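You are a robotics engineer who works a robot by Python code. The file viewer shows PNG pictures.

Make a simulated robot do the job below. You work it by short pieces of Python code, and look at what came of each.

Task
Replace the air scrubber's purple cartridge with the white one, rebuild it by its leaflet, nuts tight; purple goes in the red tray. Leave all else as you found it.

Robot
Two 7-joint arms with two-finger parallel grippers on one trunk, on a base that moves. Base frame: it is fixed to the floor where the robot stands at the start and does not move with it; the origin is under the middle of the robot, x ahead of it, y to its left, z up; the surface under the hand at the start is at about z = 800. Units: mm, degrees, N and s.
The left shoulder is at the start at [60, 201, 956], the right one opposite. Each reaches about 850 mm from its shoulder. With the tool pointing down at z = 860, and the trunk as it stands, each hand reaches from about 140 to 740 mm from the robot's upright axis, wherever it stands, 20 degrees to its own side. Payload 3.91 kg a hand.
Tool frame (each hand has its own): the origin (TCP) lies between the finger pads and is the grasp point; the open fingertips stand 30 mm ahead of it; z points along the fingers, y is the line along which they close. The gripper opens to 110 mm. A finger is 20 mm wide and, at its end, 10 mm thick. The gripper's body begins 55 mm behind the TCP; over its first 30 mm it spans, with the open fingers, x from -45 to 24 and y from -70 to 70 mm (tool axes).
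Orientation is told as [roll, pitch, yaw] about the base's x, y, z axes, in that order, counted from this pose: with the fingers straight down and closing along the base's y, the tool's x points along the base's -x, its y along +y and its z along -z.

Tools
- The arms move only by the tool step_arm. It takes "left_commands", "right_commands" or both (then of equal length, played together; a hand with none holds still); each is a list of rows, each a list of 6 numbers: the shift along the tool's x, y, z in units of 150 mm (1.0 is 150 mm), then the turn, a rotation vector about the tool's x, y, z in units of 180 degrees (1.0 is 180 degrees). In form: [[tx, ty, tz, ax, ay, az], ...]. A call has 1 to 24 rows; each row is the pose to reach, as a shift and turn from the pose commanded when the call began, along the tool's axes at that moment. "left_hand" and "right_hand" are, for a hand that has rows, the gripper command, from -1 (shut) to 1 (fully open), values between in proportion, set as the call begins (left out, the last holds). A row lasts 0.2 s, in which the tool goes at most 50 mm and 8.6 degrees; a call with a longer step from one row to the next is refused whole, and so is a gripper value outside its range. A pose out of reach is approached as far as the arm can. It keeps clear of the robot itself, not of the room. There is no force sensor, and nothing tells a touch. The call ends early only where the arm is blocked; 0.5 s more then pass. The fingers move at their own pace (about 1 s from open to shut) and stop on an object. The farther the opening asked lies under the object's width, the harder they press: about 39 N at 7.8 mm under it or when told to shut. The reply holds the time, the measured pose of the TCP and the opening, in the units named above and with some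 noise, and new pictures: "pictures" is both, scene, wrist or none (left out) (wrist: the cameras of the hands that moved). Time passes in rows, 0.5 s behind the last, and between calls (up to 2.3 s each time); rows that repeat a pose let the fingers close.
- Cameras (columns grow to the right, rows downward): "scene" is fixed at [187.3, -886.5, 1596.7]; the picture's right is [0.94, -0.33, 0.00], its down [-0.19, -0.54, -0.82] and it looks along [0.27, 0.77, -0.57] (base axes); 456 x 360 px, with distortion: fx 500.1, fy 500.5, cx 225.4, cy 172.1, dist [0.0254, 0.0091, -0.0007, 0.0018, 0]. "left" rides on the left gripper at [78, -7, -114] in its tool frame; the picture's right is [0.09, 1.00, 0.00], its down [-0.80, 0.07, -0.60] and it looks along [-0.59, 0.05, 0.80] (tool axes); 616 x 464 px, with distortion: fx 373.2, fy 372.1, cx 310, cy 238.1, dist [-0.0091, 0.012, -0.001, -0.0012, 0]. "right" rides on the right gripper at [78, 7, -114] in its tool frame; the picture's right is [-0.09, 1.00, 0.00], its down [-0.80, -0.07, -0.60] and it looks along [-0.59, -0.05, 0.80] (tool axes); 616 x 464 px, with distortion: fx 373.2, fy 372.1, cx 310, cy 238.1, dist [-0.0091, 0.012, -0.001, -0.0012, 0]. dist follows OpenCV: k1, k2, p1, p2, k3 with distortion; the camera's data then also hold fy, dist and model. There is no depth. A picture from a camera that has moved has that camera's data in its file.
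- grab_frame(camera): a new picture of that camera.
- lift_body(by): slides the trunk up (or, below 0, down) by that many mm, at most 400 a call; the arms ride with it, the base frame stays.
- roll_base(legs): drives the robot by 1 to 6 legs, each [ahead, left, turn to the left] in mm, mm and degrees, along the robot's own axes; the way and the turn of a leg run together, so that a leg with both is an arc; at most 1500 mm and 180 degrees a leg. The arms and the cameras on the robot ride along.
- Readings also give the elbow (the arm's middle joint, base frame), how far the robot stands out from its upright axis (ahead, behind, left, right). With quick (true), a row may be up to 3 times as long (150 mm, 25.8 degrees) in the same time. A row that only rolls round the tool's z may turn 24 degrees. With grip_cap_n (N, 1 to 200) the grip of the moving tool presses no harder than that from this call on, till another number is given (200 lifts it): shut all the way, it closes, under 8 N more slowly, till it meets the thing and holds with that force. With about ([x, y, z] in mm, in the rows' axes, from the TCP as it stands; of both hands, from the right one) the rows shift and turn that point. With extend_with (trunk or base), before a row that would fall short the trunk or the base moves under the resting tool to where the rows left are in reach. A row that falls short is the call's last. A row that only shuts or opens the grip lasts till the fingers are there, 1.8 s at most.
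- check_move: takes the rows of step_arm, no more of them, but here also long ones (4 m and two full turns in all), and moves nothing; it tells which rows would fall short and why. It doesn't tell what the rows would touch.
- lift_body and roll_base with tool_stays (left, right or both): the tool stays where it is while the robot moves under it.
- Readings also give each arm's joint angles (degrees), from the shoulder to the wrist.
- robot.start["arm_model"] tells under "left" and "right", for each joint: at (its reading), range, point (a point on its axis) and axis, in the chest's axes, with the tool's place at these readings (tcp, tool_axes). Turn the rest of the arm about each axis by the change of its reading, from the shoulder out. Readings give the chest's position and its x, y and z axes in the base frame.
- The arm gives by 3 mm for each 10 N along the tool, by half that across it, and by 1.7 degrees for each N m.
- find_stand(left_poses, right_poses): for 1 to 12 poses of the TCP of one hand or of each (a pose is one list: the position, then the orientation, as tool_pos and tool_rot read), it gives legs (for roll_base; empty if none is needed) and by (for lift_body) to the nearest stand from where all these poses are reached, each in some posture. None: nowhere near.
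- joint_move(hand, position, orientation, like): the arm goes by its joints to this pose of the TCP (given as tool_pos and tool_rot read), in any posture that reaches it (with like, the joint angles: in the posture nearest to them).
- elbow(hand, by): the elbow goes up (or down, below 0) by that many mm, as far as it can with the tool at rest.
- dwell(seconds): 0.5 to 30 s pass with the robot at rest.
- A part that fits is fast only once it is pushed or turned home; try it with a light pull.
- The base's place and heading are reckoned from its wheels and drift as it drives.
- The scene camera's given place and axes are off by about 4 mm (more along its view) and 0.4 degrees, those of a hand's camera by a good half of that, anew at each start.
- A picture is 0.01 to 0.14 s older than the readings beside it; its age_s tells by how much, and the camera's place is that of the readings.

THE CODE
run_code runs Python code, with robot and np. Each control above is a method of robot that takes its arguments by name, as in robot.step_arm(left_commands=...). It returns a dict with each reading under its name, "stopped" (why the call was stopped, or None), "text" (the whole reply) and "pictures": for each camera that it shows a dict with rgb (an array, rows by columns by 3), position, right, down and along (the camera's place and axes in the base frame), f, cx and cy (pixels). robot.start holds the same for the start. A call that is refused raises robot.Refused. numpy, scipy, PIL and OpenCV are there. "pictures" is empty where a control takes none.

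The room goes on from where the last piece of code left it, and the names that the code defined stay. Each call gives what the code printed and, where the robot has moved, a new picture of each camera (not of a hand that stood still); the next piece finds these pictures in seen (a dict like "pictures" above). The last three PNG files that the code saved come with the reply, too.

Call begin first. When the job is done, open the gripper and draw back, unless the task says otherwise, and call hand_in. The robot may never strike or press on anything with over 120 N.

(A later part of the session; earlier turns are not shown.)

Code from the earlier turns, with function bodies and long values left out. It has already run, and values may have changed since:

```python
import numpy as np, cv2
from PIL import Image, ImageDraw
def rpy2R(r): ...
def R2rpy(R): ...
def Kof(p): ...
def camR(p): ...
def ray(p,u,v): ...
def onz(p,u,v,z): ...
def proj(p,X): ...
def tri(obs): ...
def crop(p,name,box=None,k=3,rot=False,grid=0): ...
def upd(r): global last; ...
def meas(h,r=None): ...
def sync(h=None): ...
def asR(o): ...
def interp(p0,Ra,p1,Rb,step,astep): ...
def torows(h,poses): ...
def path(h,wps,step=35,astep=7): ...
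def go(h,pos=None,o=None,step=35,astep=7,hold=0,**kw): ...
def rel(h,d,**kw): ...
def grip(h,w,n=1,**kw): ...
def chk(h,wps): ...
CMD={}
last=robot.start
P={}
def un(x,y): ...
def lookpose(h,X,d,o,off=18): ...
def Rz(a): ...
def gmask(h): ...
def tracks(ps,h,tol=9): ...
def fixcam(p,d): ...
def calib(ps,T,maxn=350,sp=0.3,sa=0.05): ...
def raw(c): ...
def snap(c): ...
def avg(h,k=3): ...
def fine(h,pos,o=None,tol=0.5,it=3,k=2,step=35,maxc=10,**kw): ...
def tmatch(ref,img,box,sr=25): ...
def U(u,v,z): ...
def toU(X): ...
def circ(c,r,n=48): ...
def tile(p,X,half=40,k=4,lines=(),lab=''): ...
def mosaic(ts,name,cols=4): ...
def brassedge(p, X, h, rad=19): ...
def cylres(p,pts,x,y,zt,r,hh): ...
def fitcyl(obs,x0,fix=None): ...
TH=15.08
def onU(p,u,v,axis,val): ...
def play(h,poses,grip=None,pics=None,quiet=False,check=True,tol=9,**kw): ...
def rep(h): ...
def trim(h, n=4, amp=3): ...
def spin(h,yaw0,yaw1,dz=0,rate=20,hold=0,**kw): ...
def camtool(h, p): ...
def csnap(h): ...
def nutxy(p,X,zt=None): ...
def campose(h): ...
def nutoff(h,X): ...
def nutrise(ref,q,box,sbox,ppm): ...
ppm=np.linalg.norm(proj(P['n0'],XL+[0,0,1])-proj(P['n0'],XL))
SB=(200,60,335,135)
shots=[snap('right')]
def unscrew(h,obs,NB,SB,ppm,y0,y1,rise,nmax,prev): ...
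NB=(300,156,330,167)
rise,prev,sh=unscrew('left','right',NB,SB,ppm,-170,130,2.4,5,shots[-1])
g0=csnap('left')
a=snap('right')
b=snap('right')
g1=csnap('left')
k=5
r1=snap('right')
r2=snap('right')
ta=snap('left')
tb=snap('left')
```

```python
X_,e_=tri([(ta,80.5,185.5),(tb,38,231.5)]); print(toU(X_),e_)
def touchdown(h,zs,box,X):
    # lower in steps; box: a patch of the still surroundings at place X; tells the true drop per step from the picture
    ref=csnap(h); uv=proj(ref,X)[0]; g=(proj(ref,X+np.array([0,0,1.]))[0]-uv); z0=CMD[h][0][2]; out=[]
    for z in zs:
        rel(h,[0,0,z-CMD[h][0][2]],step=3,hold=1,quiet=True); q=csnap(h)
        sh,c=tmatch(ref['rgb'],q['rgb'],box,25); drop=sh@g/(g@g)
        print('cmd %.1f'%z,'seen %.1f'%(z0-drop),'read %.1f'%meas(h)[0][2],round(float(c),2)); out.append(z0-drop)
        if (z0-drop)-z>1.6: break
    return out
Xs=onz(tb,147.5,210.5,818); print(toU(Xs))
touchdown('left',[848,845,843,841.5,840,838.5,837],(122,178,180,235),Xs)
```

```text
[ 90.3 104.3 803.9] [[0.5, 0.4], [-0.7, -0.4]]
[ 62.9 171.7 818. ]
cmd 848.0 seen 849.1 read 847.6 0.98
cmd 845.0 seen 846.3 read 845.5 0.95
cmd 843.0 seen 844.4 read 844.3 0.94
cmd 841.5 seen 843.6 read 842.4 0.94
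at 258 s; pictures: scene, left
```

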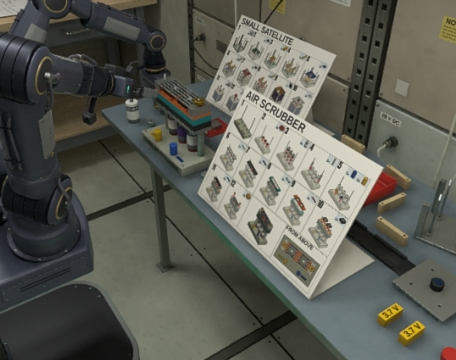

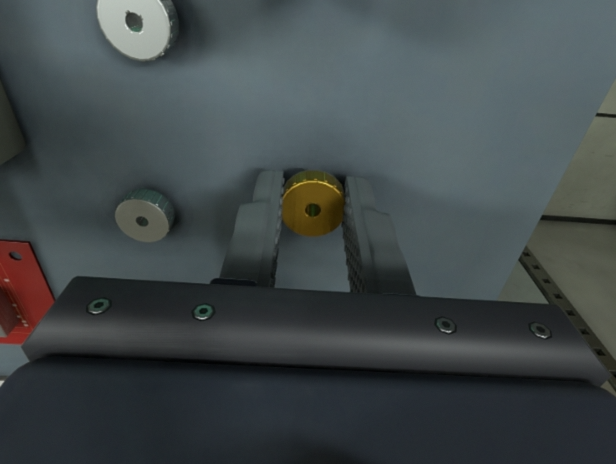

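```python
touchdown('left',[840,838.5,837],(112,188,176,244),Xs)
```

```text
cmd 840.0 seen 839.8 read 840.5 0.98
cmd 838.5 seen 838.8 read 839.8 0.98
cmd 837.0 seen 838.0 read 838.3 0.96
at 260 s; pictures: scene, left
```

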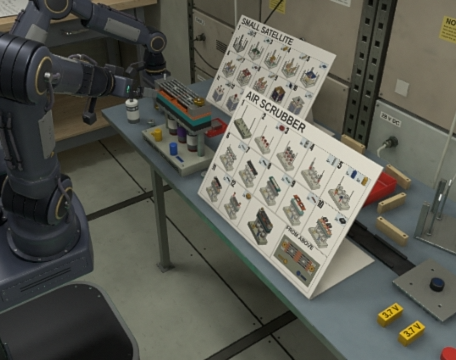

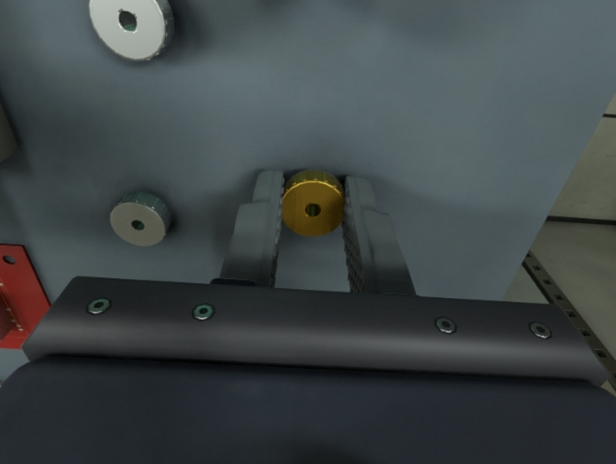

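```python
touchdown('left',[835.5,834,832.5],(108,190,174,248),Xs)
print(tmatch(P['nutheldL']['rgb'],raw('left')['rgb'],(292,178,332,230),8))
```

```text
cmd 835.5 seen 835.2 read 836.7 0.99
cmd 834.0 seen 833.8 read 834.7 0.98
cmd 832.5 seen 833.3 read 833.4 0.97
(array([0.1, 0.2]), np.float32(0.8818828))
at 262 s; pictures: scene, left
```

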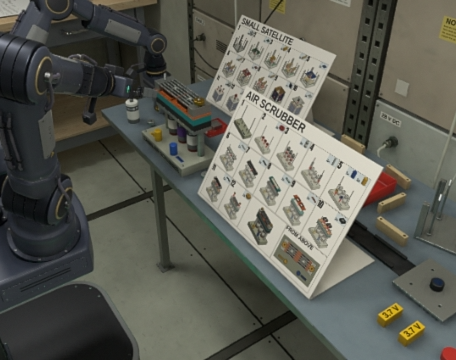

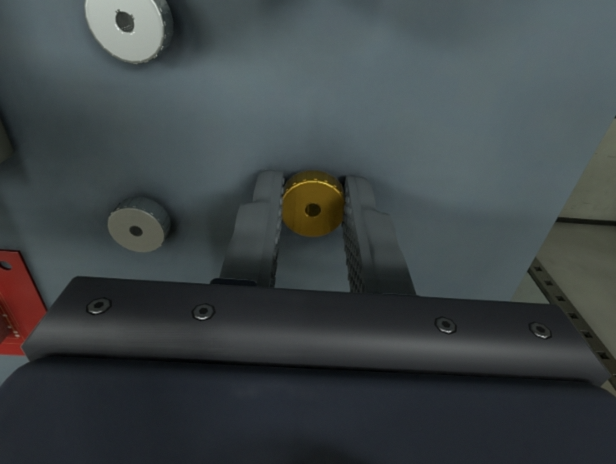

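```python
o=touchdown('left',[831,829.5],(104,194,172,254),Xs)
if o[-1]-CMD['left'][0][2]>1.5:
    rel('left',[0,0,832.3-CMD['left'][0][2]],hold=1,quiet=True)
    a=csnap('left'); grip('left',44,n=2); b=csnap('left'); print('nut shift',tmatch(a['rgb'],b['rgb'],(292,178,332,230),10))
    SPOT_L=CMD['left'][0].copy()
    rel('left',[0,0,60],step=15,hold=1); P['spotL']=snap('left')
```

```text
cmd 831.0 seen 831.7 read 832.9 0.99
cmd 829.5 seen 831.8 read 832.9 0.98
left t=264 U [ 46.5 245.1 833.2] rot [-0.2  0.1 14.8] w 43.6 errU [1.5 0.1 0.9] aerr [-0.2  0.  -0.3]
nut shift (array([ 0. , -0.7]), np.float32(0.8861155))
left t=265 U [ 47.4 245.  891.5] rot [-0.2  0.1 14.8] w 43.6 errU [ 2.4  0.  -0.8] aerr [-0.2  0.  -0.3]
at 265 s; pictures: scene, left
```

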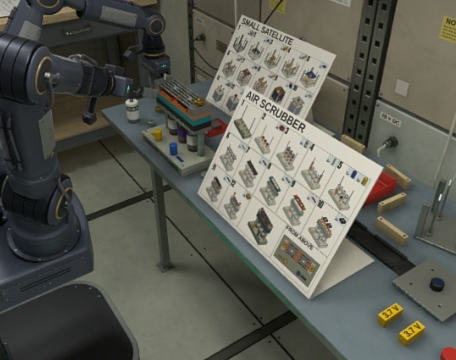

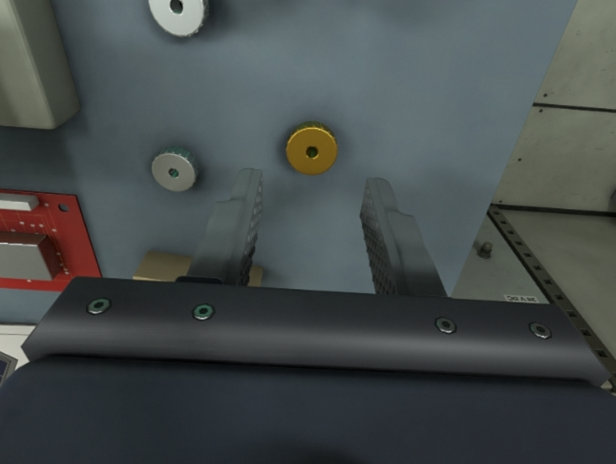

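```python
go('right',U(-165,-150,1032),[0,-60,TH+15],hold=1); print(last['right_joint angles'])
go('left',U(40,240,1075),[0,0,TH])
go('left',U(0,-91,1075),[0,0,TH]); print(last['left_joint angles'],[l for l in last['text'].split('\n') if 'allow' in l])
go('left',U(0,-91,1035),step=15,hold=2)
XR=U(0,-91,999.3); d,e,q=nutoff('left',XR); print('off',toU(XR+d)-toU(XR),e)
print(last['left_joint angles'],[l for l in last['text'].split('\n') if 'allow' in l])
mosaic([tile(q,XR,half=50,lines=[circ(XR,14),circ(XR-[0,0,10],14),[XR+[0,0,3.2]]])],'a1.png',1)
```

```text
right t=267 U [-167.9 -152.7 1033.5] rot [  0.4 -60.1  29.7] w 110.1 errU [-2.9 -2.7  1.5] aerr [ 0.2  0.  -0. ]
[-37.4, -26.5, -7.5, 142.7, -72.0, 26.2, 60.2]
left t=269 U [  41.5  237.8 1072.4] rot [-0.2  0.1 14.8] w 43.6 errU [ 1.5 -2.2 -2.6] aerr [-0.2  0.  -0.3]
left t=272 U [   1.6  -88.6 1075.6] rot [-0.1  0.1 14.8] w 43.6 errU [1.6 2.4 0.6] aerr [-0.1  0.1 -0.3]
[-41.4, 57.7, -4.5, 28.6, -12.4, 106.2, 36.1] ["left joints allow a turn about the tool's z of: [210.0, -140.0]"]
left t=273 U [   1.4  -91.2 1035.2] rot [-0.2  0.  14.8] w 43.6 errU [ 1.4 -0.2  0.2] aerr [-0.2 -0.1 -0.3]
off [-1.7 -2.2  0. ] 0.9683188462137551
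[-40.9, 55.4, -4.5, 40.1, -12.2, 97.0, 37.6] ["left joints allow a turn about the tool's z of: [220.0, -140.0]"]
at 273 s; pictures: scene, right, left, a1.png
```

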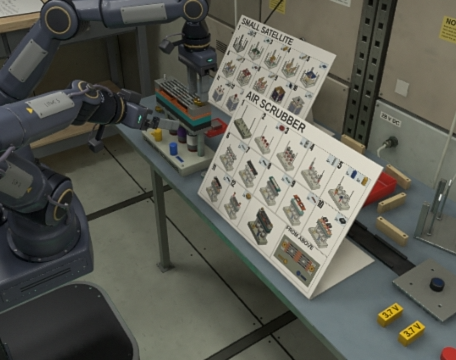

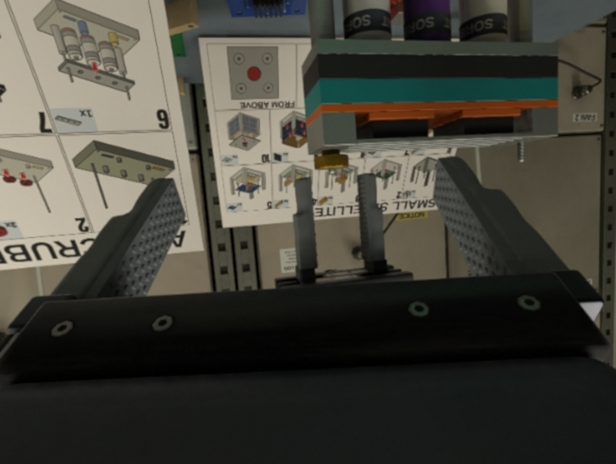

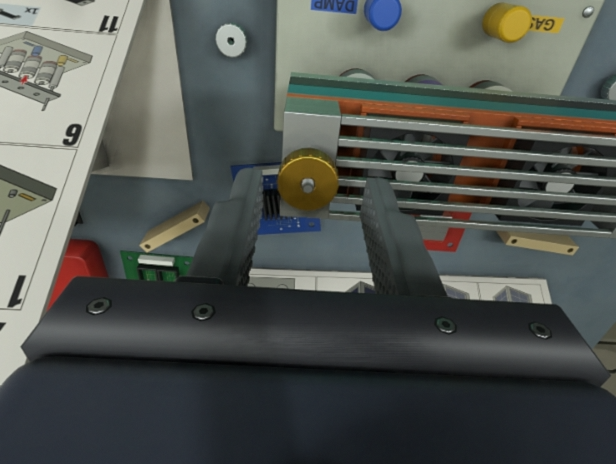

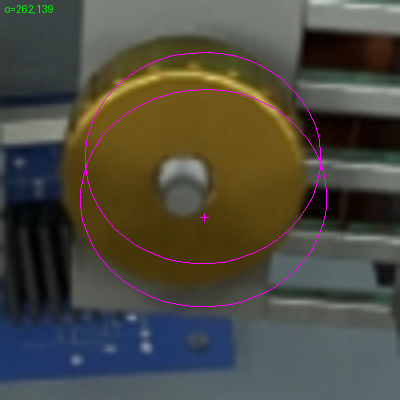

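```python
rel('left',d+[0,0,-5],hold=1,quiet=True)
y=0; D=[];qs=[]
for y1 in (60,-60,-180):
    spin('left',y,y1,hold=2,quiet=True); y=y1
    d,e,q=nutoff('left',XR); D.append(d); qs.append(q); print(y,toU(XR+d)-toU(XR),round(e,2),toU(meas('left')[0]),last['left_joint angles'])
ax=np.r_[CMD['left'][0][:2],999.3]
mosaic([tile(q,ax,half=50,lines=[circ(ax,14),circ(ax-[0,0,10],14),[ax+[0,0,3.2]]]) for q in qs],'a1.png',3)
print(toU(CMD['left'][0]))
```

```text
60 [ 1.7 -2.   0. ] 0.7 [  -1.7  -91.1 1030.2] [-44.7, 55.5, -15.0, 42.0, -4.2, 95.2, 94.9]
-60 [ 3.1 -1.8  0. ] 0.75 [  -3.3  -92.  1028.5] [-37.4, 54.3, 5.6, 43.5, -19.8, 95.5, -18.7]
-180 [ 1.9 -0.9  0. ] 0.69 [  -0.8  -92.  1029.2] [-31.1, 56.5, 24.0, 42.0, -33.8, 99.1, -133.7]
[  -1.7  -93.2 1030. ]
at 278 s; pictures: scene, left, a1.png
```

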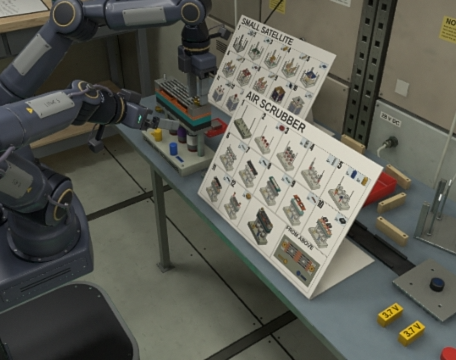

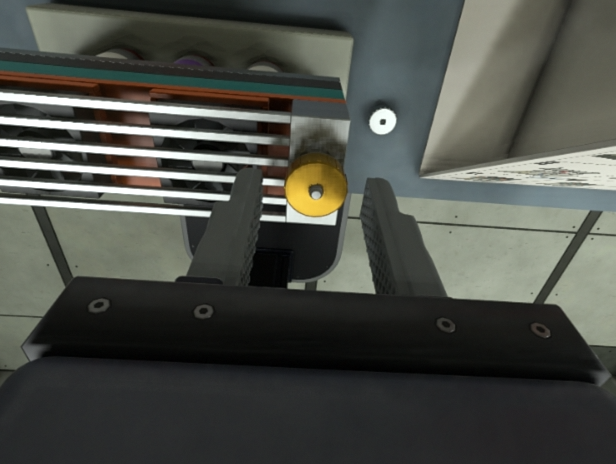

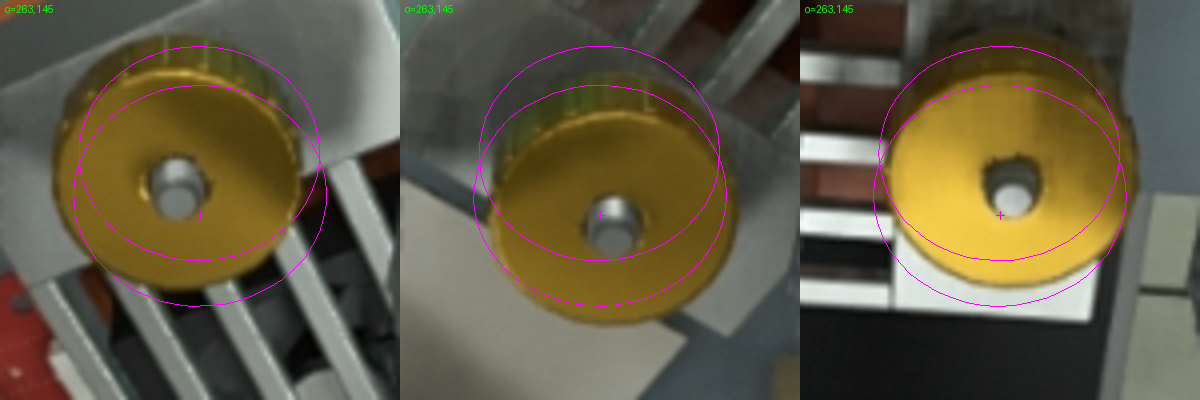

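```python
rel('left',0.8*np.mean(D,0),hold=1,quiet=True)
rel('left',[0,0,1017.5-CMD['left'][0][2]],step=5,hold=1)
d,e,q=nutoff('left',XR); print('off',toU(XR+d)-toU(XR),e)
P['m0']=snap('right'); print(proj(P['m0'],XR)); ppmR=np.linalg.norm(proj(P['m0'],XR+[0,0,1])-proj(P['m0'],XR)); print(ppmR)
crop(P['m0'],'a1.png',(290,125,380,200),10,grid=10)
```

```text
left t=280 U [  -0.5  -92.8 1016.1] rot [   0.    -0.1 -165.2] w 43.6 errU [-0.7  1.7 -1.4] aerr [-0.   0.1 -0.3]
off [ 1.5 -0.3  0. ] 0.9455576226195497
[[333.4 164.9]]
1.210916264192361
at 280 s; pictures: scene, left, a1.png
```

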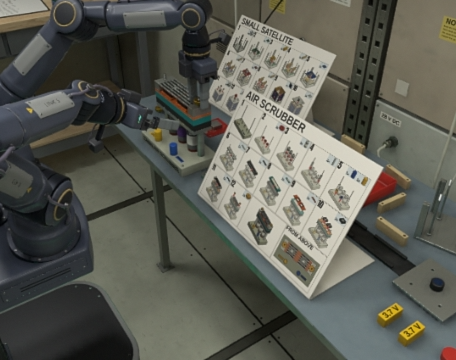

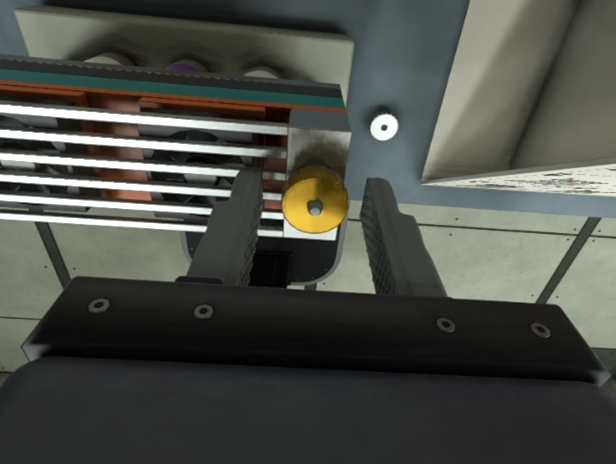

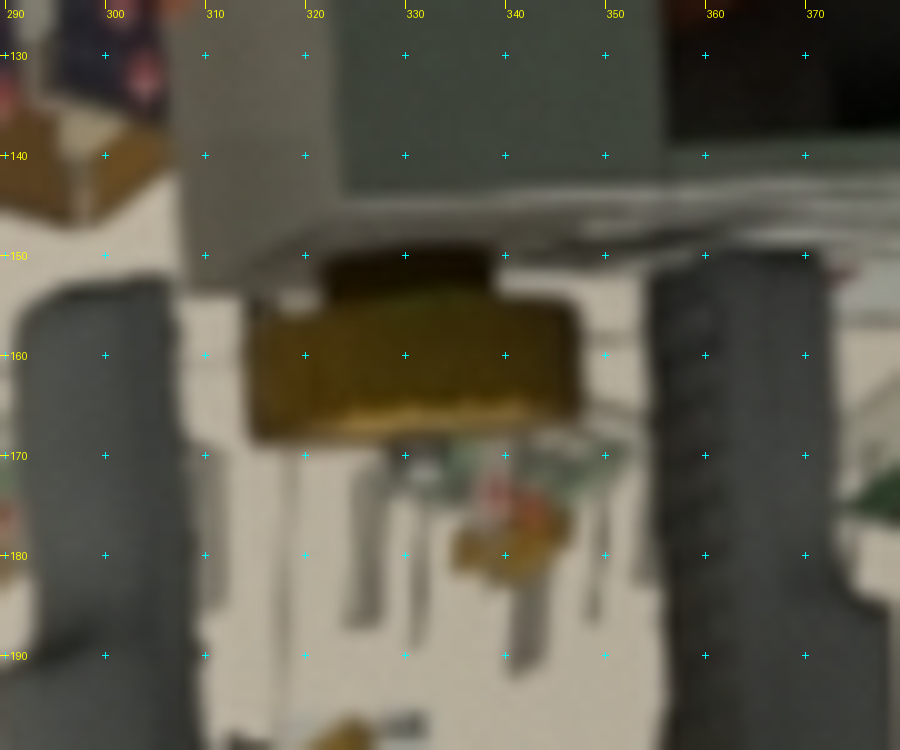

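```python
rel('left',U(0.5,0,0)-U(0,0,0),quiet=True)
grip('left',0,quiet=True)
spin('left',-180,-140,rate=5,quiet=True); spin('left',-140,60,dz=1.2,rate=14,hold=1)
grip('left',42,quiet=True); spin('left',60,-180,dz=-0.5,rate=23,hold=1)
NBR=(315,154,346,168); SBR=(310,45,420,135)
q=snap('right'); (dx,dz),c=nutrise(P['m0'],q,NBR,SBR,ppmR); print(dx,dz,c, tmatch(P['m0']['rgb'],q['rgb'],SBR,8))
if 0.3<dz<1.2:
    rise,prev,sh=unscrew('left','right',NBR,SBR,ppmR,-180,60,dz,7,q)
    mosaic([np.array(crop(x,'t.jpg',(295,130,370,200),5,rot=True)) for x in [P['m0'],q]+sh],'a1.png',5)
```

```text
left t=287 U [  -0.6  -93.2 1016.7] rot [ 0.2  0.  75. ] w 26.8 errU [-1.2  1.3 -2. ] aerr [ 0.1  0.2 -0.1]
left t=291 U [  -0.4  -95.2 1017.4] rot [  -0.1   -0.1 -165.2] w 42.3 errU [-1.  -0.7 -0.8] aerr [ 0.1  0.1 -0.3]
0.07 0.37 0.94 (array([0.2, 1.2]), np.float32(0.98641825))
stroke 0 dx 0.08 dz 0.46 rise 0.83 0.95 zerr -0.3 [   0.6  -94.5 1018.9]
stroke 1 dx 0.11 dz 0.63 rise 1.46 0.97 zerr -2.3 [   0.6  -94.5 1019.5]
stroke 2 dx 0.14 dz 0.63 rise 2.09 0.97 zerr -0.6 [   0.6  -94.5 1020.2]
stroke 3 dx 0.06 dz 0.66 rise 2.75 0.97 zerr -1.7 [   0.6  -94.5 1020.9]
stroke 4 dx 0.12 dz 0.47 rise 3.22 0.96 zerr -1.0 [   0.6  -94.5 1021.5]
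stroke 5 dx 0.29 dz -0.09 rise 3.13 0.98 zerr -2.3 [   0.6  -94.5 1022.2]
at 346 s; pictures: scene, left, a1.png
```

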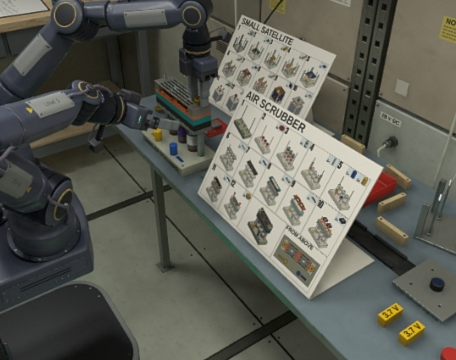

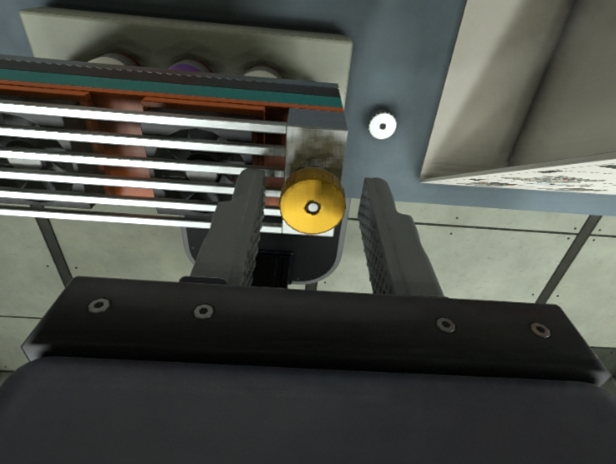

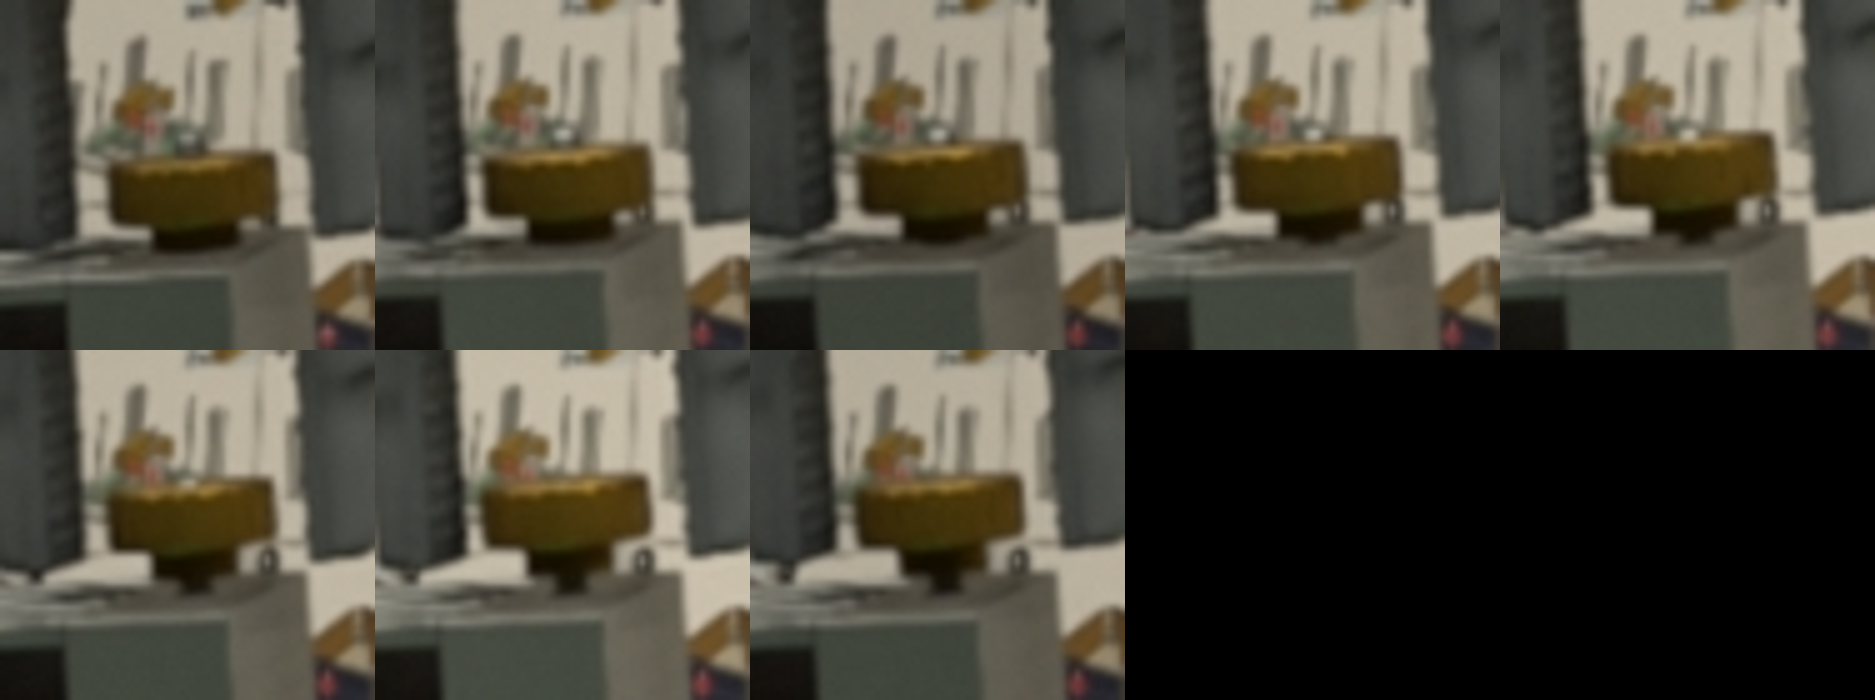

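```python
print('bg',tmatch(P['m0']['rgb'],sh[-1]['rgb'],(215,40,295,130),8),'leaflet',tmatch(P['m0']['rgb'],sh[-1]['rgb'],(40,10,170,130),8),'stack',tmatch(P['m0']['rgb'],sh[-1]['rgb'],SBR,8))
grip('left',0,quiet=True); a=snap('right')
spin('left',-180,0,dz=3.5,rate=12,hold=1); b=snap('right')
(dx,dz),c=nutrise(a,b,(320,158,342,173),SBR,ppmR); print(dx,dz,c)
ims=[a,b]
if dz>2:
    rel('left',[0,0,14],step=4,hold=1,quiet=True); ims.append(snap('right'))
    rel('left',[0,0,16],step=8,hold=1); ims.append(snap('right')); P['nutheldR']=csnap('left')
mosaic([np.array(crop(x,'t.jpg',(295,130,370,220),5,rot=True)) for x in ims],'a1.png',4)
```

```text
bg (array([0. , 0.5]), np.float32(0.9840062)) leaflet (array([0.1, 0.9]), np.float32(0.99703187)) stack (array([0.2, 1.1]), np.float32(0.9899529))
left t=351 U [  -1.4  -92.7 1024.7] rot [ 0.  0. 15.] w 25.8 errU [-2.   1.7 -1. ] aerr [-0.  -0.  -0.1]
0.33 3.58 0.96
left t=353 U [  -1.   -92.7 1056.3] rot [ 0.1  0.  14.6] w 25.7 errU [-1.6  1.7  0.6] aerr [ 0.1  0.  -0.5]
at 353 s; pictures: scene, left, a1.png
```

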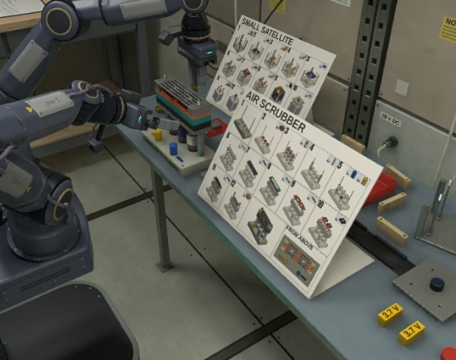

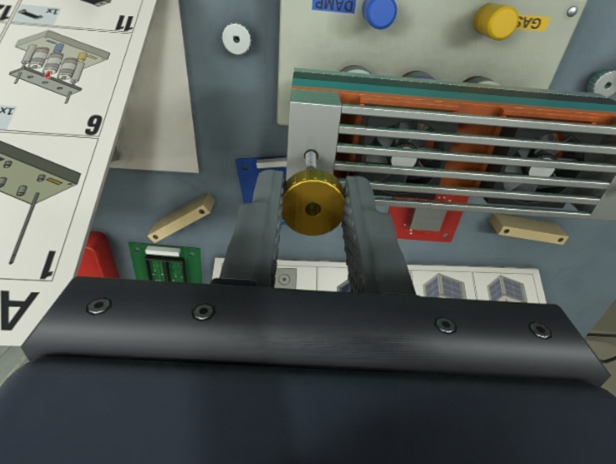

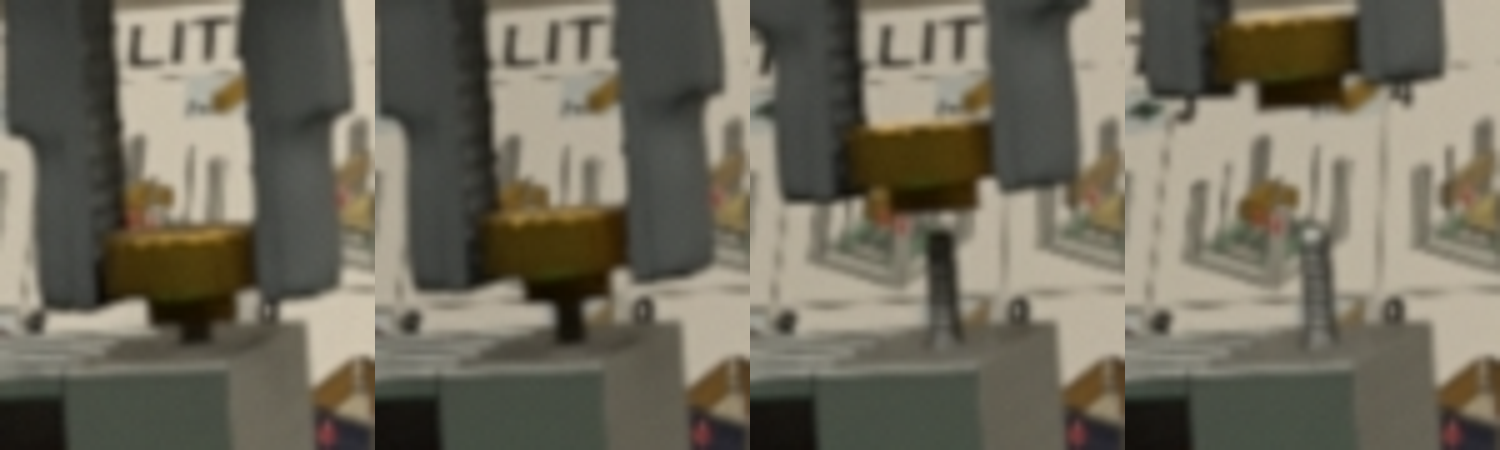

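```python
print(tmatch(P['nutheldL']['rgb'],P['nutheldR']['rgb'],(292,178,332,236),8))
P['rodR_obs']=ims[-1]
go('left',U(0,-60,1075),quiet=True)
go('left',U(45,310,1060),[0,0,TH])
go('left',U(45,310,880),hold=1,quiet=True)
go('left',U(45,310,842),step=12,hold=1); q=csnap('left')
Xn=np.r_[SPOT_L[:2],815.5]; uv=proj(q,Xn)[0].astype(int); print(uv)
o=touchdown('left',[837,834.5,833,831.5,830],(uv[0]-36,uv[1]-36,uv[0]+36,uv[1]+34),Xn)
```

```text
(array([ 0.2, -0.9]), np.float32(0.9822427))
left t=357 U [  47.2  310.4 1061.4] rot [ 0.1 -0.1 14.6] w 25.7 errU [2.2 0.4 1.4] aerr [ 0.1 -0.1 -0.5]
left t=360 U [ 47.  312.4 843.3] rot [ 0.2 -0.1 14.8] w 25.7 errU [2.  2.4 1.3] aerr [ 0.2 -0.  -0.3]
[160 188]
cmd 837.0 seen 837.2 read 838.4 0.96
cmd 834.5 seen 835.3 read 836.7 0.92
cmd 833.0 seen 833.5 read 833.3 0.92
cmd 831.5 seen 832.6 read 832.4 0.89
cmd 830.0 seen 832.2 read 831.9 0.87
at 364 s; pictures: scene, left
```

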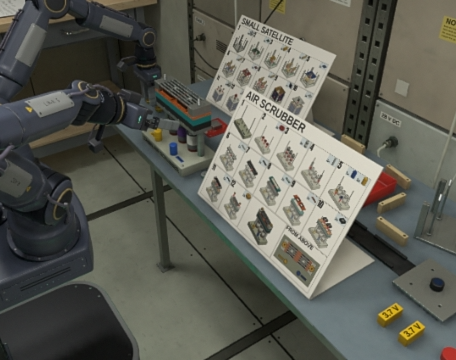

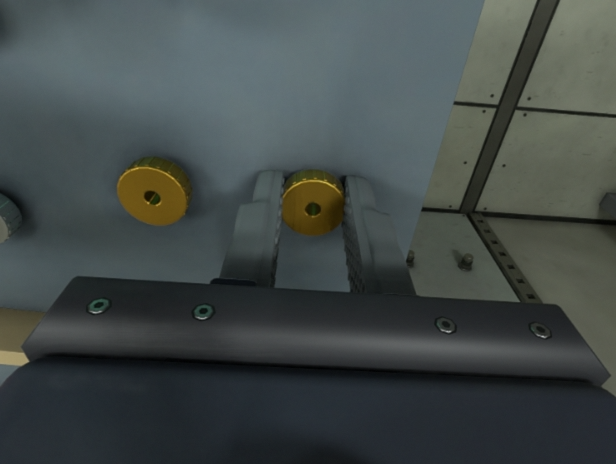

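```python
rel('left',[0,0,832.3-CMD['left'][0][2]],hold=1,quiet=True)
grip('left',44,n=2); SPOT_R=CMD['left'][0].copy()
rel('left',[0,0,60],step=15,hold=1); P['spotR']=snap('left')
go('left',U(40,280,1060),quiet=True)
grip('left',110,quiet=True)
go('left',U(50,91,1045),[0,0,TH],hold=2); P['hole']=snap('left')
mosaic([tile(P['hole'],U(0,91,984),half=35,k=12)],'a1.png',1)
chk('right',[(U(-150,-100,1100),[0,-20,TH+45]),(U(0,0,1070),[0,0,TH+90]),(U(0,0,936),[0,0,TH+90]),(U(0,0,1050),[0,0,TH+90]),(U(-110,-200,1050),[0,0,TH+90])])
```

```text
left t=365 U [ 46.7 311.9 834.1] rot [ 0.2 -0.1 14.8] w 44.0 errU [1.7 1.9 1.8] aerr [ 0.2 -0.  -0.3]
left t=367 U [ 46.1 310.7 893.3] rot [ 0.2 -0.1 14.8] w 44.0 errU [1.1 0.7 1. ] aerr [ 0.2 -0.  -0.3]
left t=371 U [  54.6   94.7 1044.1] rot [ 0.   0.1 14.8] w 110.2 errU [ 4.6  3.7 -0.9] aerr [-0.   0.1 -0.3]
every row is in reach
at 371 s; pictures: scene, left, a1.png
```

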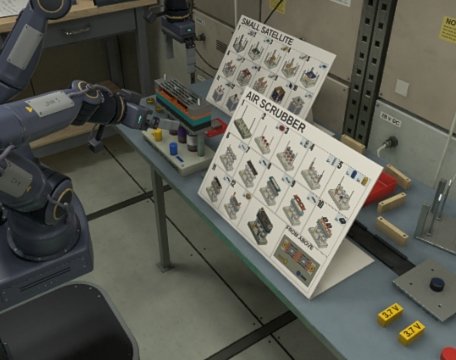

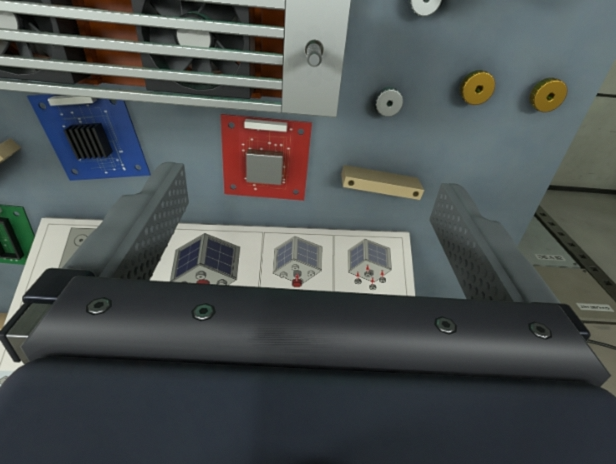

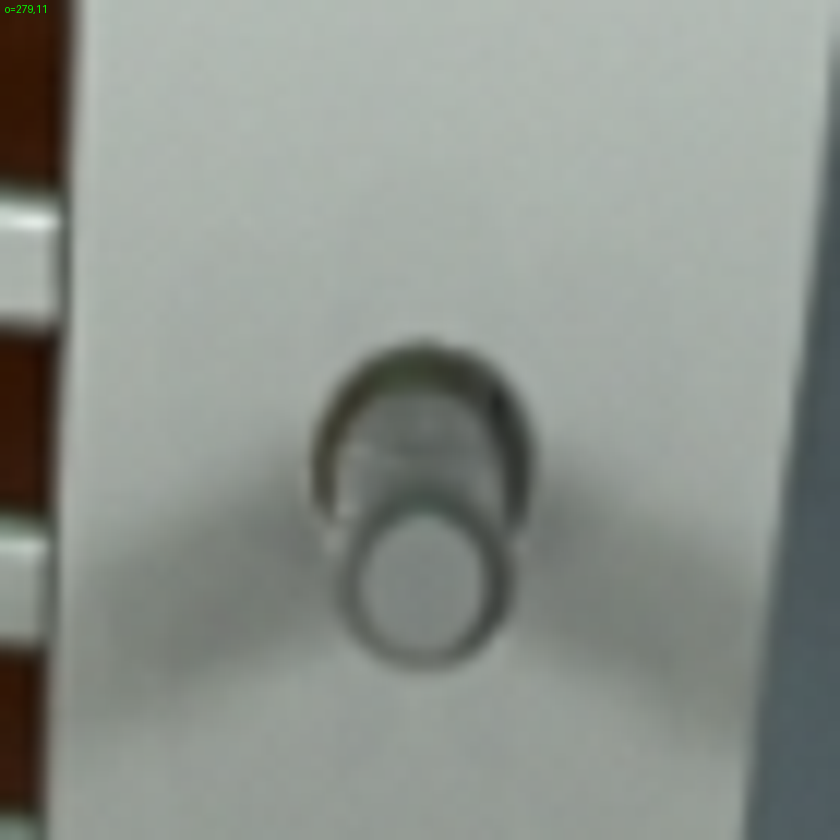

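```python
go('left',U(-120,180,1080),[0,-20,TH-10],quiet=True)
go('right',U(-150,-140,1100),[0,-20,TH+45],quiet=True)
grip('right',85,quiet=True)
go('right',U(0,0,1075),[0,0,TH+90]); print(last['right_joint angles'],toU(last['right_elbow']))
go('left',U(-190,75,985),[0,-58,TH-15],hold=2); print(last['left_joint angles'],toU(last['left_elbow']))
trim('right')
q=csnap('right'); P['g0']=q
def box(u0,u1,v0,v1,z): return np.array([U(u0,v0,z),U(u1,v0,z),U(u1,v1,z),U(u0,v1,z),U(u0,v0,z)])
def overlay(p,name,lines,bx=(130,0,490,300),k=4,rot=False):
    im=Image.fromarray(p['rgb']).crop(bx).resize(((bx[2]-bx[0])*k,(bx[3]-bx[1])*k),Image.BICUBIC); d=ImageDraw.Draw(im)
    for L in lines:
        uv=(proj(p,L)+.5-bx[:2])*k
        if len(uv)==1: x,y=uv[0]; d.line([(x-5,y),(x+5,y)],fill=(255,0,255)); d.line([(x,y-5),(x,y+5)],fill=(255,0,255))
        else: d.line([tuple(a) for a in uv],fill=(255,0,255))
    if rot: im=im.rotate(180)
    im.save(name); return np.array(im)
_=overlay(q,'a1.png',[box(-27.5,27.5,-104,104,984),box(-27.5,27.5,-77,77,984),[U(0,91,1002.5)],[U(0,91,984)]])
```

```text
right t=379 U [  -1.2   -4.5 1076.1] rot [ -0.2  -0.1 104.8] w 84.9 errU [-1.2 -4.5  1.1] aerr [ 0.1 -0.2 -0.3]
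[-45.2, 44.1, -28.5, 51.0, 1.1, 96.2, -67.3] [-288.5 -128.6 1242.2]
left t=381 U [-188.6   76.9  985.4] rot [  0.5 -57.9  -0.6] w 110.2 errU [1.4 1.9 0.4] aerr [ 0.3  0.1 -0.3]
[-25.6, -8.2, 24.6, 147.1, -92.3, 35.4, 104.0] [-498.3  335.  1265.8]
trim right [-0.8 -3.   1.3] [0.2, -0.15, -0.28]
at 384 s; pictures: scene, right, left, a1.png
```

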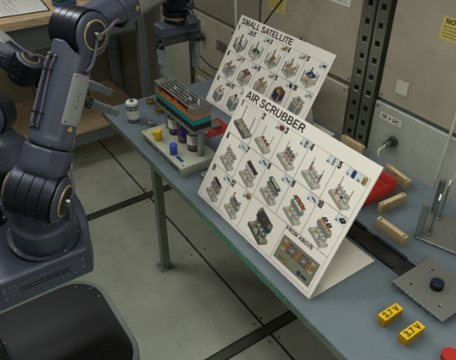

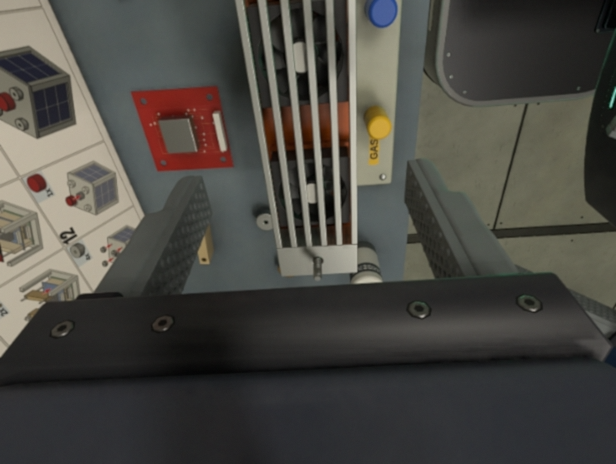

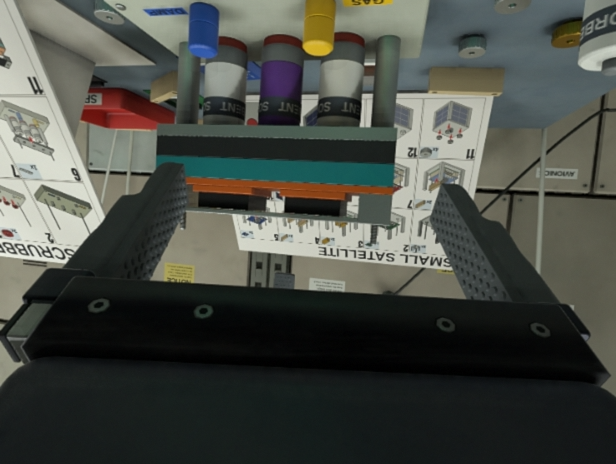

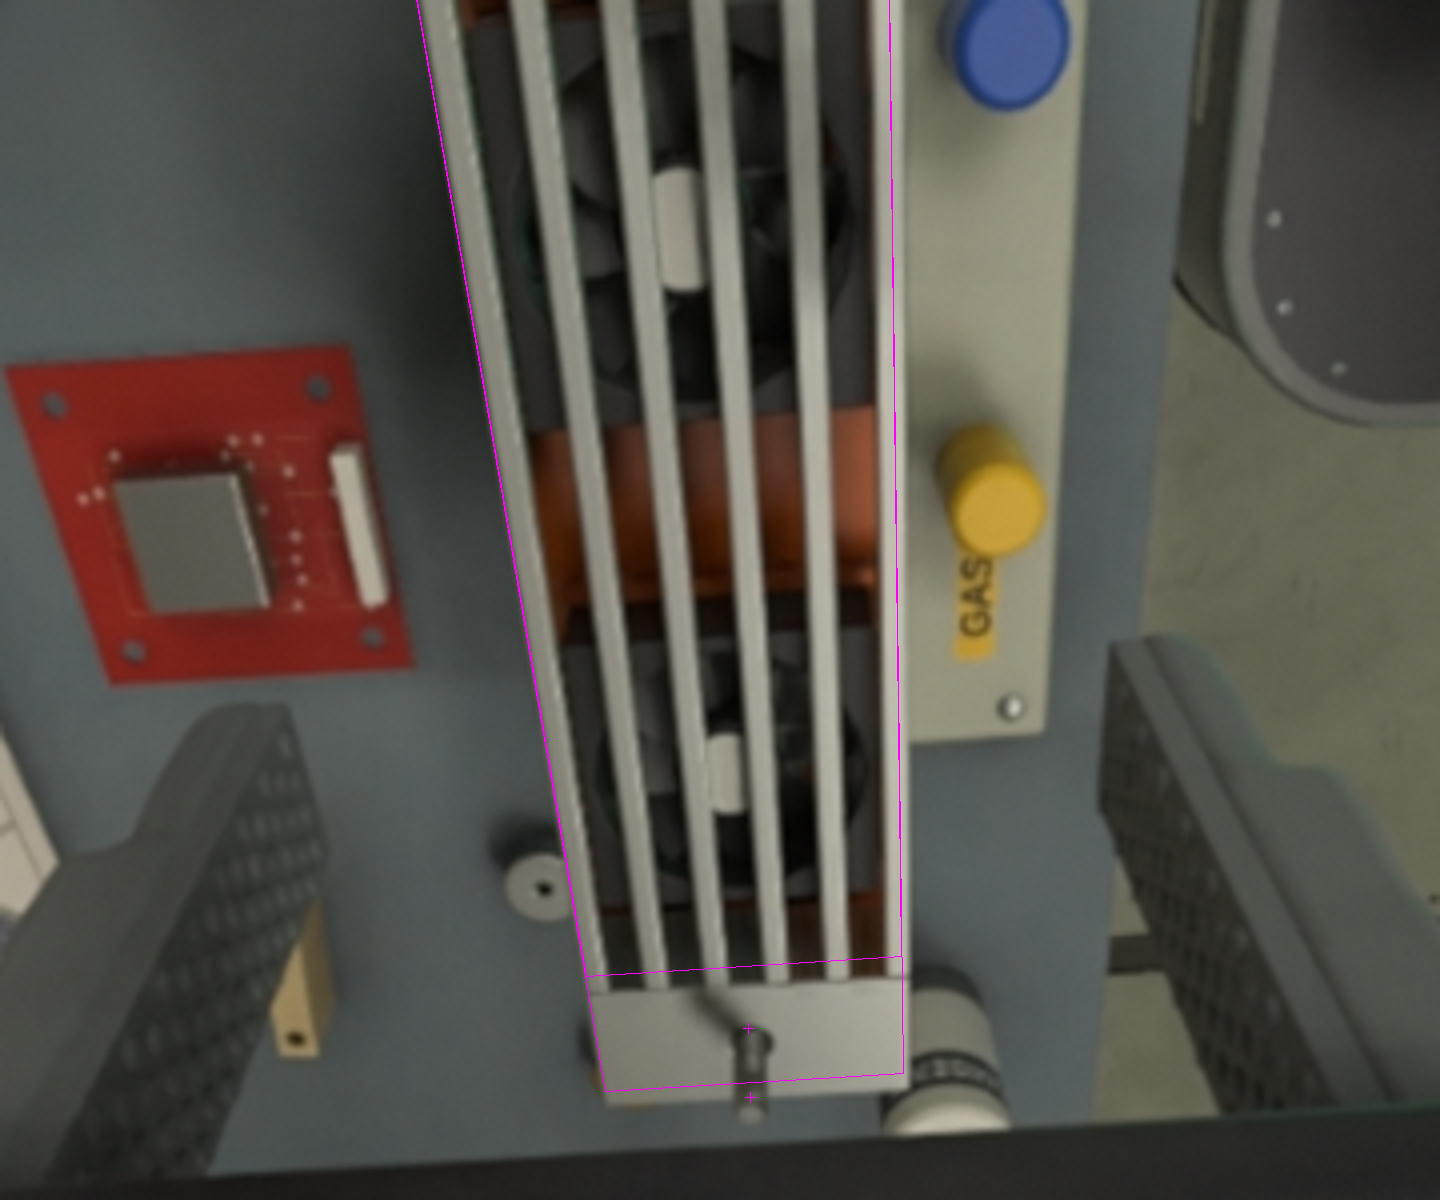

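```python
from scipy.ndimage import map_coordinates,gaussian_filter1d
def edgepts(p,A,B,n=25,sr=7,sign=0,chan=None,ww=2):
    img=p['rgb'].astype(float); img=img.mean(2) if chan is None else img@np.array(chan,float)
    X=np.linspace(A,B,n); uv=proj(p,X); t=uv[-1]-uv[0]; t/=np.linalg.norm(t); nn=np.array([-t[1],t[0]]); s_=np.arange(-sr,sr+.01,.1); out=[]
    for c in uv:
        if not(4<c[0]<611 and 3<c[1]<460): continue
        pr=np.mean([map_coordinates(img,[(c[1]+k*t[1])+s_*nn[1],(c[0]+k*t[0])+s_*nn[0]],order=1,mode='nearest') for k in range(-ww,ww+1)],0)
        g=gaussian_filter1d(pr,6,order=1,mode='nearest'); g=np.abs(g) if sign==0 else g*sign
        out.append(c+nn*s_[g.argmax()])
    return np.array(out)
def lineonz(p,pts,z):
    Q=np.array([toU(onz(p,*a,z)) for a in pts]); k=np.polyfit(Q[:,1],Q[:,0],1)
    for i in range(3):
        r=Q[:,0]-np.polyval(k,Q[:,1]); ok=np.abs(r)<max(0.2,2*np.median(np.abs(r))); k=np.polyfit(Q[ok,1],Q[ok,0],1)
    return k,np.median(np.abs(r))
def grille(q,z=986,v0=-60,v1=70):
    a=edgepts(q,U(27.5,v0,z),U(27.5,v1,z),sign=-1); b=edgepts(q,U(-28.5,v0,z),U(-28.5,v1,z),sign=1)
    ka,ea=lineonz(q,a,z); kb,eb=lineonz(q,b,z)
    print('back u %.2f yaw %.2f (%.2f) | front u %.2f yaw %.2f (%.2f) | mid %.2f width %.2f'%(ka[1],-np.degrees(ka[0]),ea,kb[1],-np.degrees(kb[0]),eb,(ka[1]+kb[1])/2,ka[1]-kb[1]))
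    return a,b
def showpts(p,name,pts,bx=(130,0,490,300),k=4):
    im=Image.fromarray(p['rgb']).crop(bx).resize(((bx[2]-bx[0])*k,(bx[3]-bx[1])*k),Image.BICUBIC); d=ImageDraw.Draw(im)
    for x,y in (np.array(pts)+.5-bx[:2])*k: d.ellipse([x-2,y-2,x+2,y+2],fill=(255,0,255))
    im.save(name)
a,b=grille(q)
go('right',U(-0.8,1,1030),step=15,hold=2); q=csnap('right'); a,b=grille(q,v1=40); showpts(q,'a1.png',np.vstack([a,b]))
P['fo0']=snap('left'); crop(P['fo0'],'a2.png',(130,20,430,300),4,rot=True)
```

```text
back u 27.08 yaw -0.16 (0.05) | front u -28.62 yaw -0.03 (0.08) | mid -0.77 width 55.70
right t=386 U [  -0.6    0.9 1028.9] rot [ -0.4   0.  105.3] w 84.9 errU [ 0.2 -0.1 -1.1] aerr [ 0.1 -0.4  0.2]
back u 26.19 yaw -0.13 (0.04) | front u -29.56 yaw 0.18 (0.12) | mid -1.69 width 55.74
at 386 s; pictures: scene, right, a1.png, a2.png
```

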